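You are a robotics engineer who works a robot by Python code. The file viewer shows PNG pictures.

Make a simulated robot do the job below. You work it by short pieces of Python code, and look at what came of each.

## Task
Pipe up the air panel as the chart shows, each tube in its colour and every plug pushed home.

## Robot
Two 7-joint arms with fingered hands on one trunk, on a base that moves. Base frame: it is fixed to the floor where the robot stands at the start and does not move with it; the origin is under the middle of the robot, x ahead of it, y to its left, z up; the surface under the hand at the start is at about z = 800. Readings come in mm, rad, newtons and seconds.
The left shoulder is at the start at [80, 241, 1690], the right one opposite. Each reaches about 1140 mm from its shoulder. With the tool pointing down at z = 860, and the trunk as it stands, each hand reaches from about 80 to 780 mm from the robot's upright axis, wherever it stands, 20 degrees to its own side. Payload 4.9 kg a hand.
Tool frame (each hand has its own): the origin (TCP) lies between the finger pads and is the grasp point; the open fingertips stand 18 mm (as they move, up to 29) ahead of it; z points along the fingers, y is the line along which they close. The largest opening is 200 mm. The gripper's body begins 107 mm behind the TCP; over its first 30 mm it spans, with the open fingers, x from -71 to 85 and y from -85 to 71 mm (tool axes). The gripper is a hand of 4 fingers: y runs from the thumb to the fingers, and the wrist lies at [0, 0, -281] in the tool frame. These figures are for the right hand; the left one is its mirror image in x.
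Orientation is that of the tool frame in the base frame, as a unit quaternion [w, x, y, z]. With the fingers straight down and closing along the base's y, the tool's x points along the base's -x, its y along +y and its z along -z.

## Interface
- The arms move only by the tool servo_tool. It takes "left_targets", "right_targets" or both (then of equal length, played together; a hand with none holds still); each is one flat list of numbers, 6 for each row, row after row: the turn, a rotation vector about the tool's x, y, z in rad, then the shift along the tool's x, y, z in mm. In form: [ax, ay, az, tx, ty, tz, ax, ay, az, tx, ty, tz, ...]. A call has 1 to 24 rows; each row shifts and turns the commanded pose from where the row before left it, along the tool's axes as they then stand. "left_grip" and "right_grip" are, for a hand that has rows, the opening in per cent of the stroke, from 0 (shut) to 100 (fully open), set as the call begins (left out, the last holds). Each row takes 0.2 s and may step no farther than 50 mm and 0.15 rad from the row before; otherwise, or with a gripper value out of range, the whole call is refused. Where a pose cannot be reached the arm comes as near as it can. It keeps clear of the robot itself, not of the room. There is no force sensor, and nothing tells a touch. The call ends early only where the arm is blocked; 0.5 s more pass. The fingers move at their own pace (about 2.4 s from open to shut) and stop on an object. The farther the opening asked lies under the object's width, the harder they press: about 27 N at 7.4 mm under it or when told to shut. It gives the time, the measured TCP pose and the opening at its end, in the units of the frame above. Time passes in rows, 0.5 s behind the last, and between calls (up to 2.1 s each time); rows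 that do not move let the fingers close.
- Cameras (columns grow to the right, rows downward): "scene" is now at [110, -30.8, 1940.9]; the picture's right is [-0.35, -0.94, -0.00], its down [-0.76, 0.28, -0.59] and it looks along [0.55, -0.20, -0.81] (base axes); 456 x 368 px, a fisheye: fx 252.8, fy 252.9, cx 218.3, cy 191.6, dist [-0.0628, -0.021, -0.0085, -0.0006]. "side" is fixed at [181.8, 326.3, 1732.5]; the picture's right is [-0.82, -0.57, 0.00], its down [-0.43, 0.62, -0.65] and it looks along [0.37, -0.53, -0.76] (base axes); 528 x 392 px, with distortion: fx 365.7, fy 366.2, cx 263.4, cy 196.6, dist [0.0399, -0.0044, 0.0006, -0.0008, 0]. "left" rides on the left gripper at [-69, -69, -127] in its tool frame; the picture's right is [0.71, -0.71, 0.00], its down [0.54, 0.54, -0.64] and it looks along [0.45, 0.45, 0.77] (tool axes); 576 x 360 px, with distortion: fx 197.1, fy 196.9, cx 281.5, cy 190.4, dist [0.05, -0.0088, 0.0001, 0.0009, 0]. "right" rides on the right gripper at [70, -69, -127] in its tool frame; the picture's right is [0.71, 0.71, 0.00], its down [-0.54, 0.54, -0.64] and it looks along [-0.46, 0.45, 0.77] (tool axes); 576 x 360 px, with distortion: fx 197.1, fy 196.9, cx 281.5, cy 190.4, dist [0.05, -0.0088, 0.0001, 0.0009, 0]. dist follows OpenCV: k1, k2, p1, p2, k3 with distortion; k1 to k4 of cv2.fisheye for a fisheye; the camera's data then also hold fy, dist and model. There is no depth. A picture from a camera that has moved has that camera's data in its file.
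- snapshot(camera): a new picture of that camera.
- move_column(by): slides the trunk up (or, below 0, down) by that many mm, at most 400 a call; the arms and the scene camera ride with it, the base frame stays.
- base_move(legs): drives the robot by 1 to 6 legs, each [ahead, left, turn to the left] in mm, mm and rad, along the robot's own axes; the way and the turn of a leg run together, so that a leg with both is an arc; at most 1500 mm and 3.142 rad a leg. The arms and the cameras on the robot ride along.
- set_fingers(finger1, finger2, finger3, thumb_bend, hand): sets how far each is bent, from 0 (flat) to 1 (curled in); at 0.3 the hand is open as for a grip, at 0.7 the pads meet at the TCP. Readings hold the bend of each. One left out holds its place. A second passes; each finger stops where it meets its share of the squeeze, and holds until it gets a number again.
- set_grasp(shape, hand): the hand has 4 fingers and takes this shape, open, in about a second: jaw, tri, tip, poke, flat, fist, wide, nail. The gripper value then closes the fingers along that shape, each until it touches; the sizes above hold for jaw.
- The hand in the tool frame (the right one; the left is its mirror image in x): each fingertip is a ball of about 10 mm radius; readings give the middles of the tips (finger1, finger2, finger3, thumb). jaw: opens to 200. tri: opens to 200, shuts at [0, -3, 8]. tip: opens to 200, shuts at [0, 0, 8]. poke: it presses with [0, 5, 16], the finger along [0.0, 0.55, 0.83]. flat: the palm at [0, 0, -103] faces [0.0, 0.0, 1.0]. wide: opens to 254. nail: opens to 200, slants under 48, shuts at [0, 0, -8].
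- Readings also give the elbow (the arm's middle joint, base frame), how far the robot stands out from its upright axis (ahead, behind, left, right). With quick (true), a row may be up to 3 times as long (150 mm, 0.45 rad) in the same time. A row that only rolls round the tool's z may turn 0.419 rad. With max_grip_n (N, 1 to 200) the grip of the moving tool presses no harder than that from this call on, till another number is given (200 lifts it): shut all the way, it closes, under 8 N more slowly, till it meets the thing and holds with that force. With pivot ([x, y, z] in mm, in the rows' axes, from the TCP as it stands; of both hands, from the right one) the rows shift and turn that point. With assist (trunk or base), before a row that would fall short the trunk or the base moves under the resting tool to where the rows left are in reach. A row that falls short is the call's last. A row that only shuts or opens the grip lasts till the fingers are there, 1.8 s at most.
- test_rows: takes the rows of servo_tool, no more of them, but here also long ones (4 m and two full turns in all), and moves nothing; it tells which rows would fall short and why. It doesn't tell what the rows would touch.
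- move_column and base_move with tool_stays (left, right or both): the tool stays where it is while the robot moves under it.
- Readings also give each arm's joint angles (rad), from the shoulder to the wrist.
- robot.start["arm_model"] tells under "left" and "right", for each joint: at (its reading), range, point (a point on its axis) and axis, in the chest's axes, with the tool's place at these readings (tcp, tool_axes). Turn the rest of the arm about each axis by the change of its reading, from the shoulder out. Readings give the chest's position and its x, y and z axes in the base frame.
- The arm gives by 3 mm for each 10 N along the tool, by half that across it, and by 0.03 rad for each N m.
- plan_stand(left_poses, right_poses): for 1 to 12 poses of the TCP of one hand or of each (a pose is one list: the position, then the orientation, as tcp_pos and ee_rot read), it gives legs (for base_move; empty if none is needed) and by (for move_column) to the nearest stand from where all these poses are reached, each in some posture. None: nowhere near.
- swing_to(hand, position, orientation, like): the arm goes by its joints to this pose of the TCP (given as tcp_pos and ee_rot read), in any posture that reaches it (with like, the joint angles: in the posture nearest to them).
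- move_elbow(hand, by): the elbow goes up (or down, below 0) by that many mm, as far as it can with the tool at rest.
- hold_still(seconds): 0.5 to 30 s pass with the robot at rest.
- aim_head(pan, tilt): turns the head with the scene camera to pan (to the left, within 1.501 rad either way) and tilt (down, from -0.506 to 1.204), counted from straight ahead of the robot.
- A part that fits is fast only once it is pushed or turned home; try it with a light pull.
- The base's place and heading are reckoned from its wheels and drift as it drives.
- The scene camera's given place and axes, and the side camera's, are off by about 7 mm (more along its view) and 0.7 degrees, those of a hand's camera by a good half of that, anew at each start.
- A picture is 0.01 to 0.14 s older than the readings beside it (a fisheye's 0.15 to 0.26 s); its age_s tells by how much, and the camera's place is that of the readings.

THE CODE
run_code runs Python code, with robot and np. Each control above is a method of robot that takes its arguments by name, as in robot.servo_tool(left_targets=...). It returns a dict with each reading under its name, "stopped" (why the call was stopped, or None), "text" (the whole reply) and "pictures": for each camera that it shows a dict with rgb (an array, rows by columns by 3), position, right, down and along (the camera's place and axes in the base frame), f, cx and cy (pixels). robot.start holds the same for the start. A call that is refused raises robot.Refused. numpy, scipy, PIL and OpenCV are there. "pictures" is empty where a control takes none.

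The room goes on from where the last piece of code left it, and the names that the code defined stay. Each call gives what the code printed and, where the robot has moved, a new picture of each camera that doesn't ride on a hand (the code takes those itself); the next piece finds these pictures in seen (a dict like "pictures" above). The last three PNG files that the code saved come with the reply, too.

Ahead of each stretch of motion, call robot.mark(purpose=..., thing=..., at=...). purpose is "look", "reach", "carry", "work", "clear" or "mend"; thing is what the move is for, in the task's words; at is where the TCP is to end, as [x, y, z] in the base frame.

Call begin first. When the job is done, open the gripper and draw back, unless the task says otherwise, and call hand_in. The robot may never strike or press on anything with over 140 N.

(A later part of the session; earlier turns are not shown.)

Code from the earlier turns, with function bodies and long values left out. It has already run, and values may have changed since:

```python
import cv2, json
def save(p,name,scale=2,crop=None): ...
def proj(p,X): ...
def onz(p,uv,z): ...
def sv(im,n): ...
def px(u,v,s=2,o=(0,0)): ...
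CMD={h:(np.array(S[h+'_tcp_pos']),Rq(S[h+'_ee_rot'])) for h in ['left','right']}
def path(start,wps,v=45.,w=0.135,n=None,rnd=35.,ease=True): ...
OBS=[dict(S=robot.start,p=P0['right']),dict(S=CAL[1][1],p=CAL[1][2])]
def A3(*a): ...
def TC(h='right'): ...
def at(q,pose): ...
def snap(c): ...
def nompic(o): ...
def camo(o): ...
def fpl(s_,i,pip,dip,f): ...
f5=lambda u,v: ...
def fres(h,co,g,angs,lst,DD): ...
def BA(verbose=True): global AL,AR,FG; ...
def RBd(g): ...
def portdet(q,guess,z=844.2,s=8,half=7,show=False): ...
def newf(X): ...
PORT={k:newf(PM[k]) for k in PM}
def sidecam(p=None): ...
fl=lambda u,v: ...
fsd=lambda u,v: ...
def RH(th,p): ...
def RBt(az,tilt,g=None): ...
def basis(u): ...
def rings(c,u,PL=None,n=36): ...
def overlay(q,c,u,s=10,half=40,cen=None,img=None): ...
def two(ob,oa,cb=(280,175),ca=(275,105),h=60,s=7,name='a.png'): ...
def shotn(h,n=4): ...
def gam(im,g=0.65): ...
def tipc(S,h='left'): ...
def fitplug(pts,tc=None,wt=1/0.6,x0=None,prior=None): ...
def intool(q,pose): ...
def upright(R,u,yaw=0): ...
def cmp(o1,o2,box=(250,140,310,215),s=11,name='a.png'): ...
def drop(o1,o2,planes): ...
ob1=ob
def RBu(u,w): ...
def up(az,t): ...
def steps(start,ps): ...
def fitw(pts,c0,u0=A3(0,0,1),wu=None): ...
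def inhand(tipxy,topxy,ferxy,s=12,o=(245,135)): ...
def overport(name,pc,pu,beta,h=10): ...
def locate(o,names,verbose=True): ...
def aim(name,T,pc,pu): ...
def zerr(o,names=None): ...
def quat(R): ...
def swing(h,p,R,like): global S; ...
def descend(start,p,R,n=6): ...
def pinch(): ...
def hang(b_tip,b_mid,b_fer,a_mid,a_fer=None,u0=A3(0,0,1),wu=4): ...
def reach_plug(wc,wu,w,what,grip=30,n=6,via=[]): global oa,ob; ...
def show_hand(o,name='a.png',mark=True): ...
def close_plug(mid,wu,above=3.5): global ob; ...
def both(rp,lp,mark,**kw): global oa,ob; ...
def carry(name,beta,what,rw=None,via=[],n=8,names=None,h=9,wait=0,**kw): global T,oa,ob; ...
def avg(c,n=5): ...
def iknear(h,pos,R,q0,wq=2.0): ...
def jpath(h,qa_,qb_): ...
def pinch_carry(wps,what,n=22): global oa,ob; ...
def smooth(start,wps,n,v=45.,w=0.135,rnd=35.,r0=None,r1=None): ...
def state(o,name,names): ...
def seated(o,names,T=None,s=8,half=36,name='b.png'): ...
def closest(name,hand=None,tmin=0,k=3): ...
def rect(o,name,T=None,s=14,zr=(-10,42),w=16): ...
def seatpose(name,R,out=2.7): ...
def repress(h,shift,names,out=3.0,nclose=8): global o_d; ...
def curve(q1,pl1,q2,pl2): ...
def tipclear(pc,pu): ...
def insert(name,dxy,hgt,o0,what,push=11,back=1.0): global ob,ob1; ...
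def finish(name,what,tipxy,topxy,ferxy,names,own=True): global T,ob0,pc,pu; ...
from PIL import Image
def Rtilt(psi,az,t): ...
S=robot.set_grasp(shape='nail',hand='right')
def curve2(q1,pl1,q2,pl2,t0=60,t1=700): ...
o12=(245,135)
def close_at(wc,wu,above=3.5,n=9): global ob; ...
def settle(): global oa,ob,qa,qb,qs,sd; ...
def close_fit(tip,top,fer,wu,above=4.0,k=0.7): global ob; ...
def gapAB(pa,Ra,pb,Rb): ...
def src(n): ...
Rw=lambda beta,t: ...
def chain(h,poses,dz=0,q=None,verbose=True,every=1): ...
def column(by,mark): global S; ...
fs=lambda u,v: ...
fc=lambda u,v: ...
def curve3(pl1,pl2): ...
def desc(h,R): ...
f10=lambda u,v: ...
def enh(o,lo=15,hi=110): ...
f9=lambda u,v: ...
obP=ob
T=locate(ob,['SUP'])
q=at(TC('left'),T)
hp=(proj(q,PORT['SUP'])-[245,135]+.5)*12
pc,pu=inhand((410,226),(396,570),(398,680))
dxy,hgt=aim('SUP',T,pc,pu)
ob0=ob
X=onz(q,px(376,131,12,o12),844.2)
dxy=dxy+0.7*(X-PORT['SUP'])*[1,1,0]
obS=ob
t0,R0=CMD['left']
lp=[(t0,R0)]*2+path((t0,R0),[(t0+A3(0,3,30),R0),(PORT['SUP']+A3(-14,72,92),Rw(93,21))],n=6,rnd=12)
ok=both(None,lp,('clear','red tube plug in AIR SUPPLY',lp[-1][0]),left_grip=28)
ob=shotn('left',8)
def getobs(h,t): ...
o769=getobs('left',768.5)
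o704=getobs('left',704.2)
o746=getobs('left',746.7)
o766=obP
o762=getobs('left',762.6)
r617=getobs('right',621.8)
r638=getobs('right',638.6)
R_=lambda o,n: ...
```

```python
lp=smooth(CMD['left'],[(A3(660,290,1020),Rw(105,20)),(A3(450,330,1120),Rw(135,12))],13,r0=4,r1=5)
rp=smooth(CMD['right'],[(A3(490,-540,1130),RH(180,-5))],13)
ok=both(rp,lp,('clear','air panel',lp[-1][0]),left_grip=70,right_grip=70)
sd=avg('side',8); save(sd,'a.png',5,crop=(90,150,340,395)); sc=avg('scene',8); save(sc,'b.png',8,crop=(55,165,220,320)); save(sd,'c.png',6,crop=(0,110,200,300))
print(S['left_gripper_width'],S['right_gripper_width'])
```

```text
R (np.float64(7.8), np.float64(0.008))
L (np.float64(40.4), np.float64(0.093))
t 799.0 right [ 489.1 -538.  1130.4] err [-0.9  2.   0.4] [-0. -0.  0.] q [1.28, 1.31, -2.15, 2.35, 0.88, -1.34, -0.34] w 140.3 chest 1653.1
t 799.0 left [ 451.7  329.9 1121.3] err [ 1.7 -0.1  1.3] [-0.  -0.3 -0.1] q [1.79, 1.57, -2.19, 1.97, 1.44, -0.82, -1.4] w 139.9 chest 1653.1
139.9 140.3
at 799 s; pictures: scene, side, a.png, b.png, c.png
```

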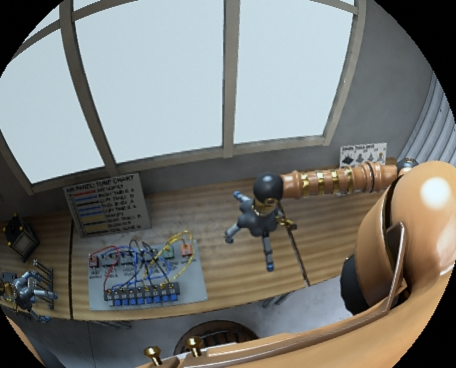

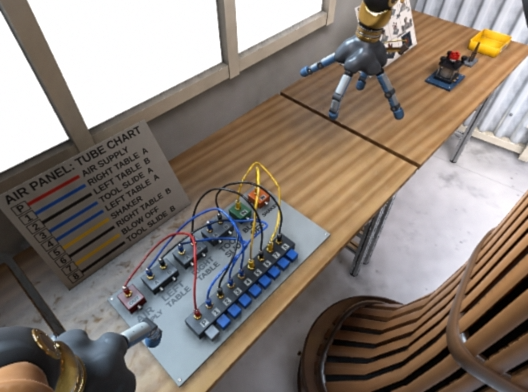

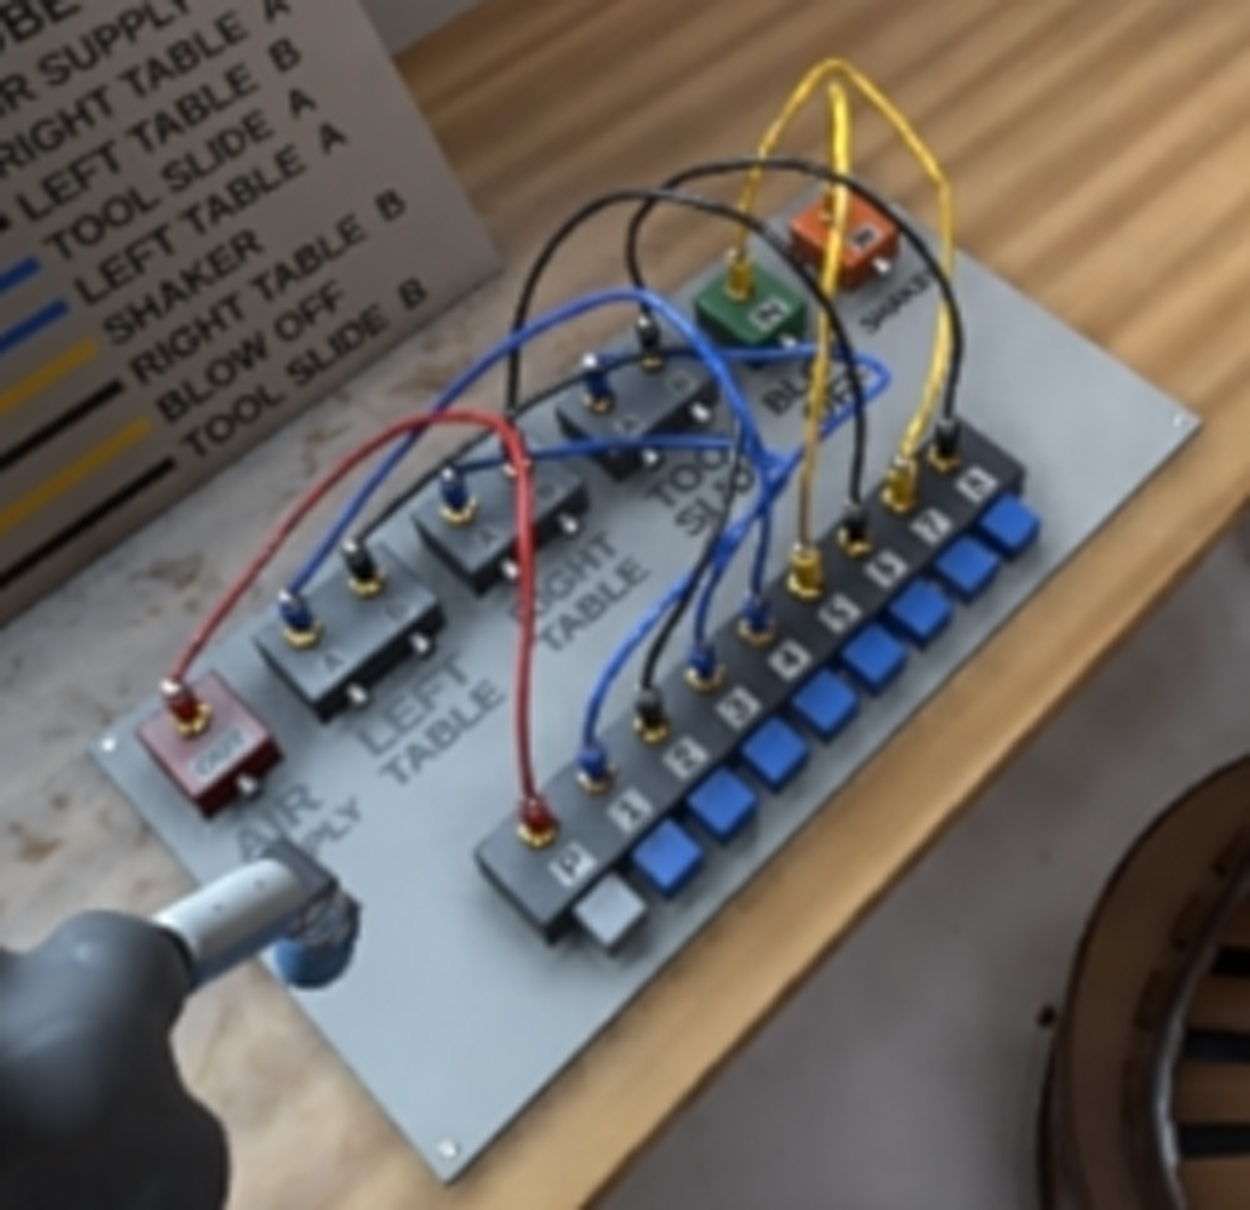

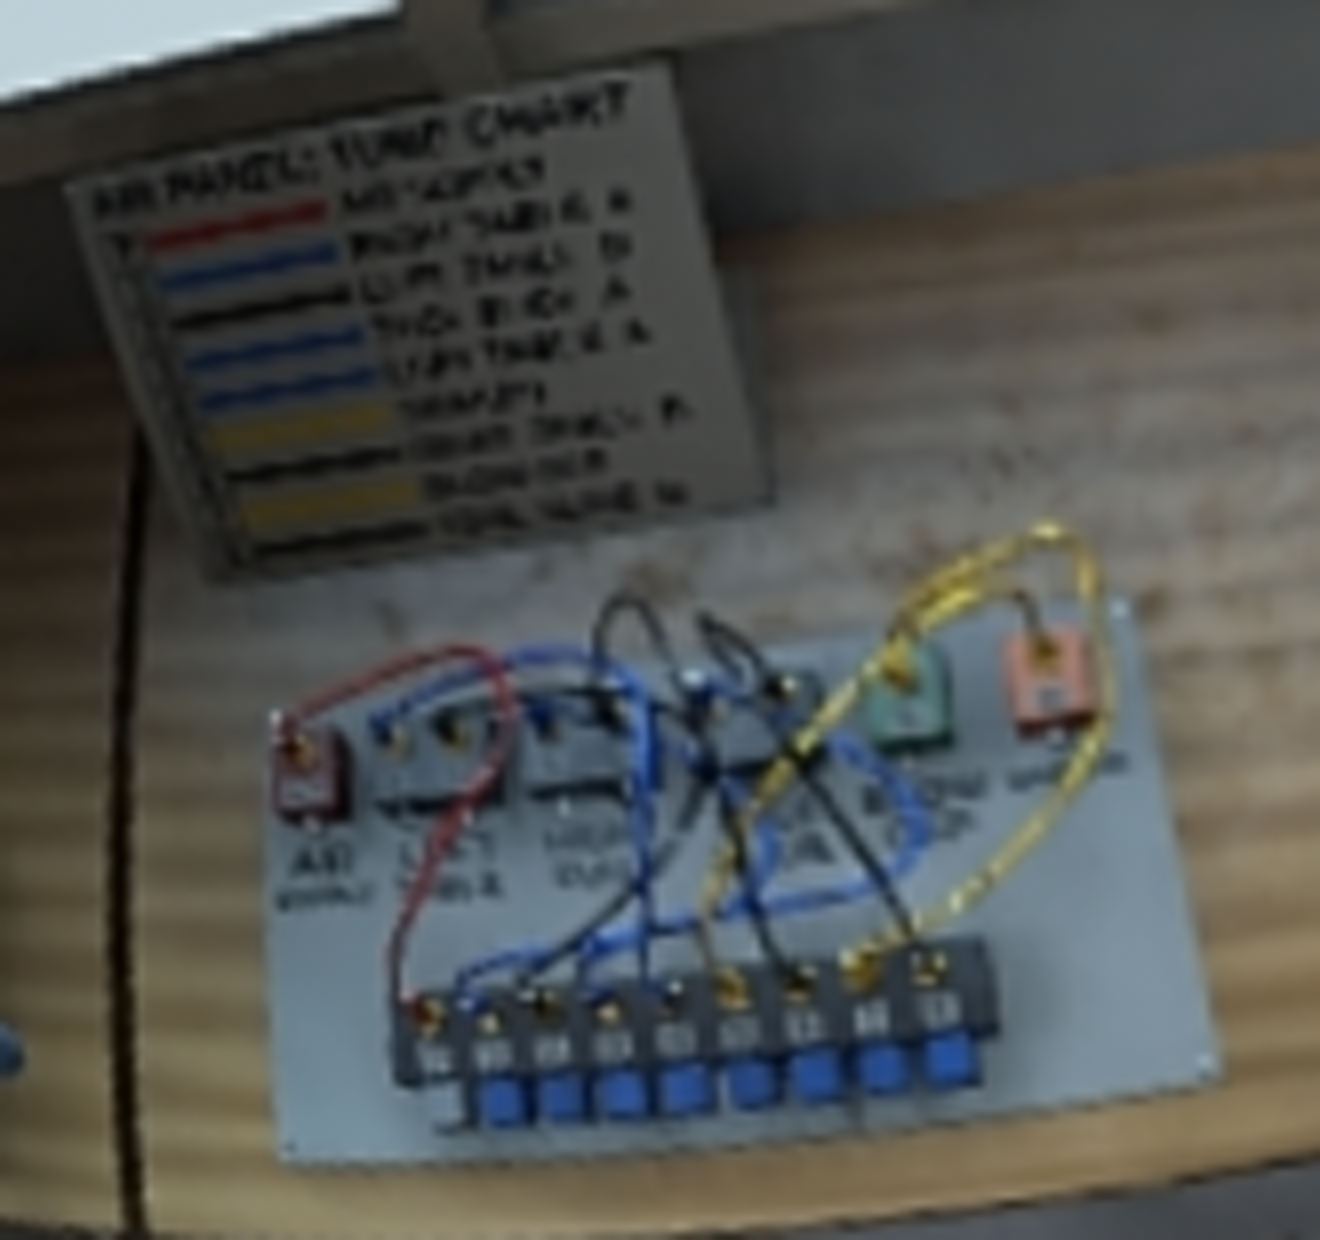

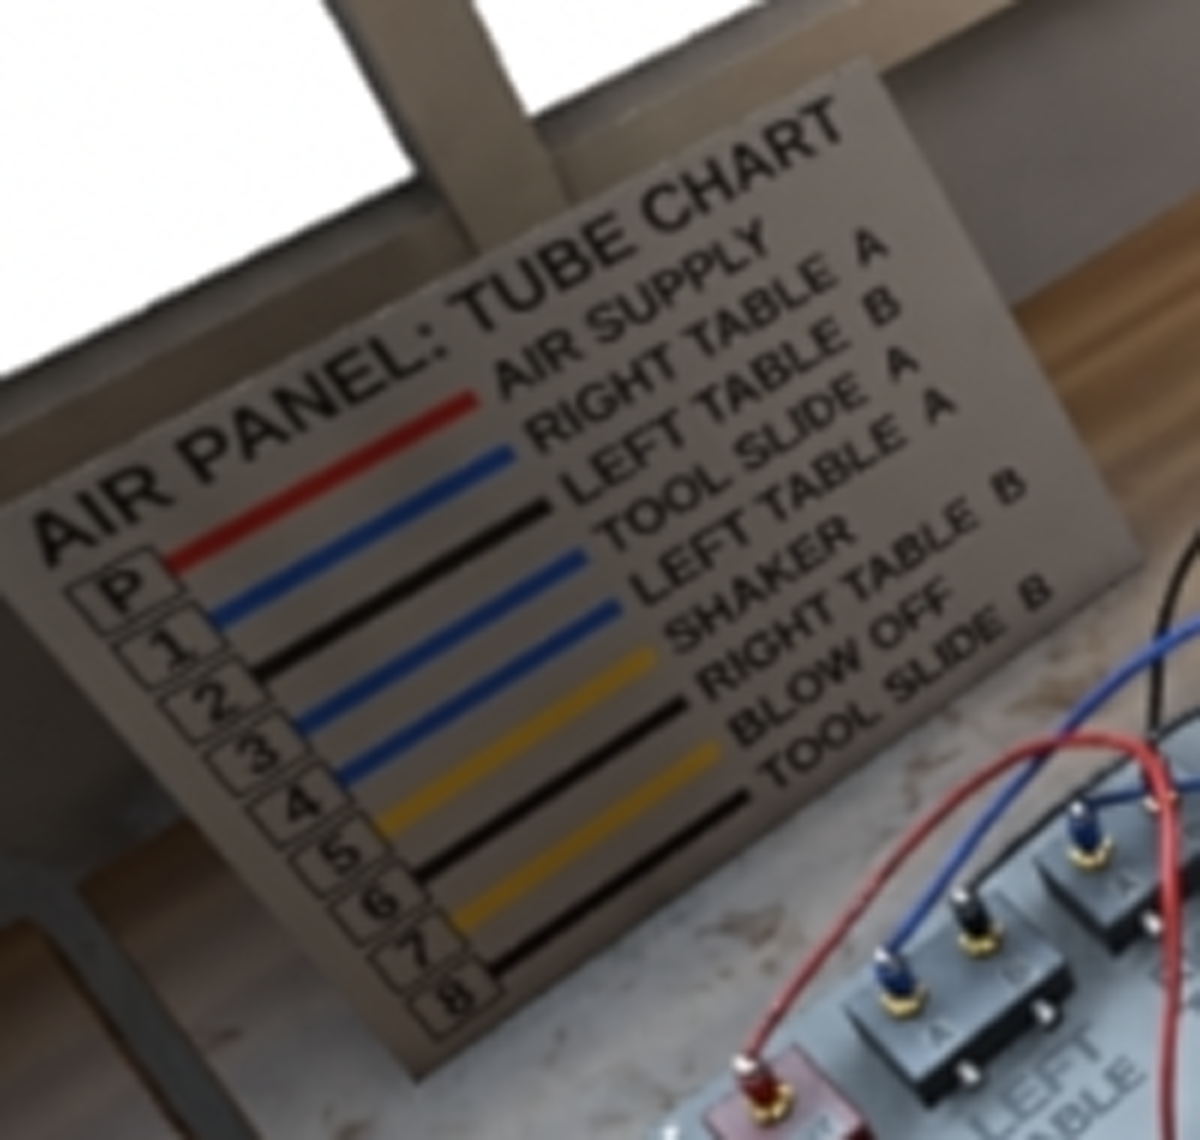

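```python
p0=robot.start['pictures']['side']['rgb']
sv(cv2.resize(np.hstack([p0,sd['rgb']]),None,fx=1.6,fy=1.6,interpolation=cv2.INTER_CUBIC),'a.png')
print(S['left_elbow'],S['right_elbow'],S['stopped'])
```

```text
[68.3, 420.7, 1635.2] [286.8, -905.5, 1516.4] None
at 799 s; pictures: a.png
```

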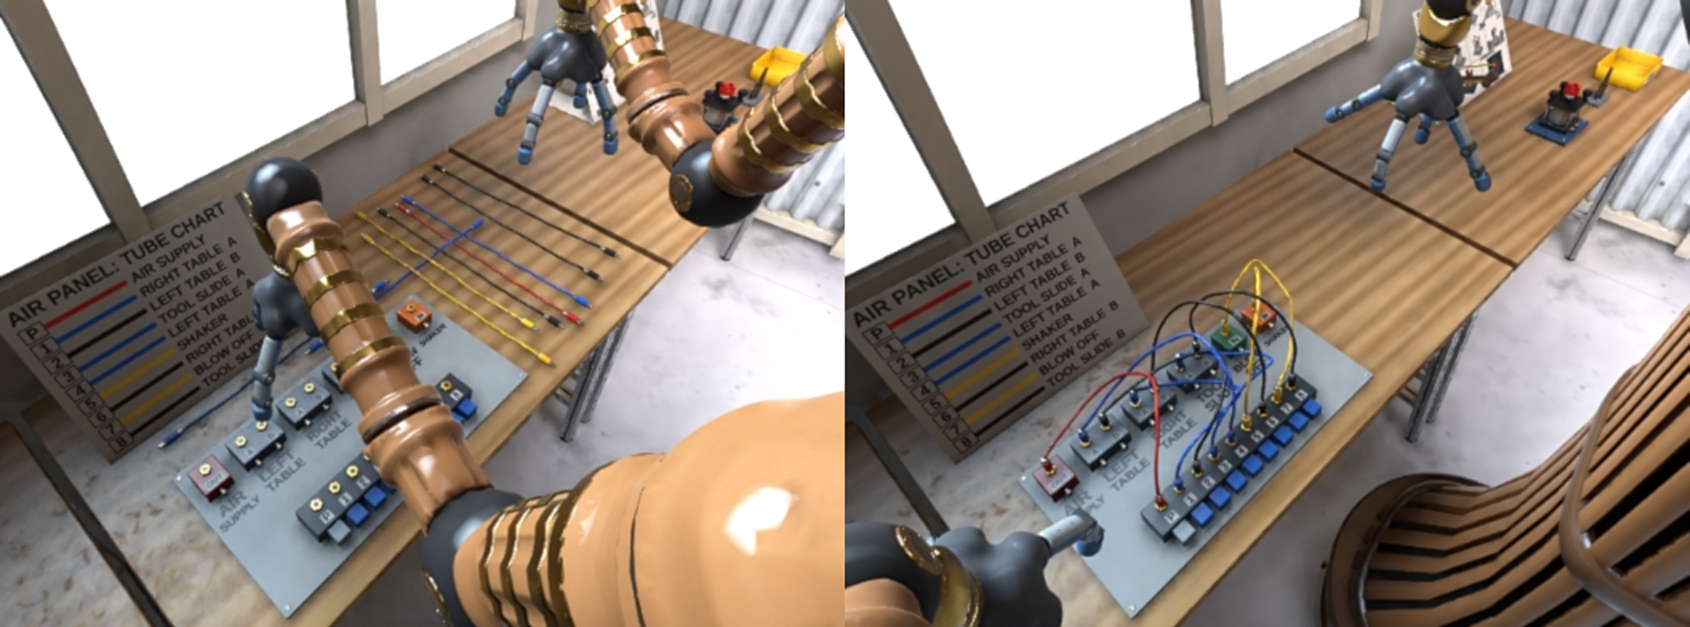

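Request:
hand_in()

```text
Handed in.
```

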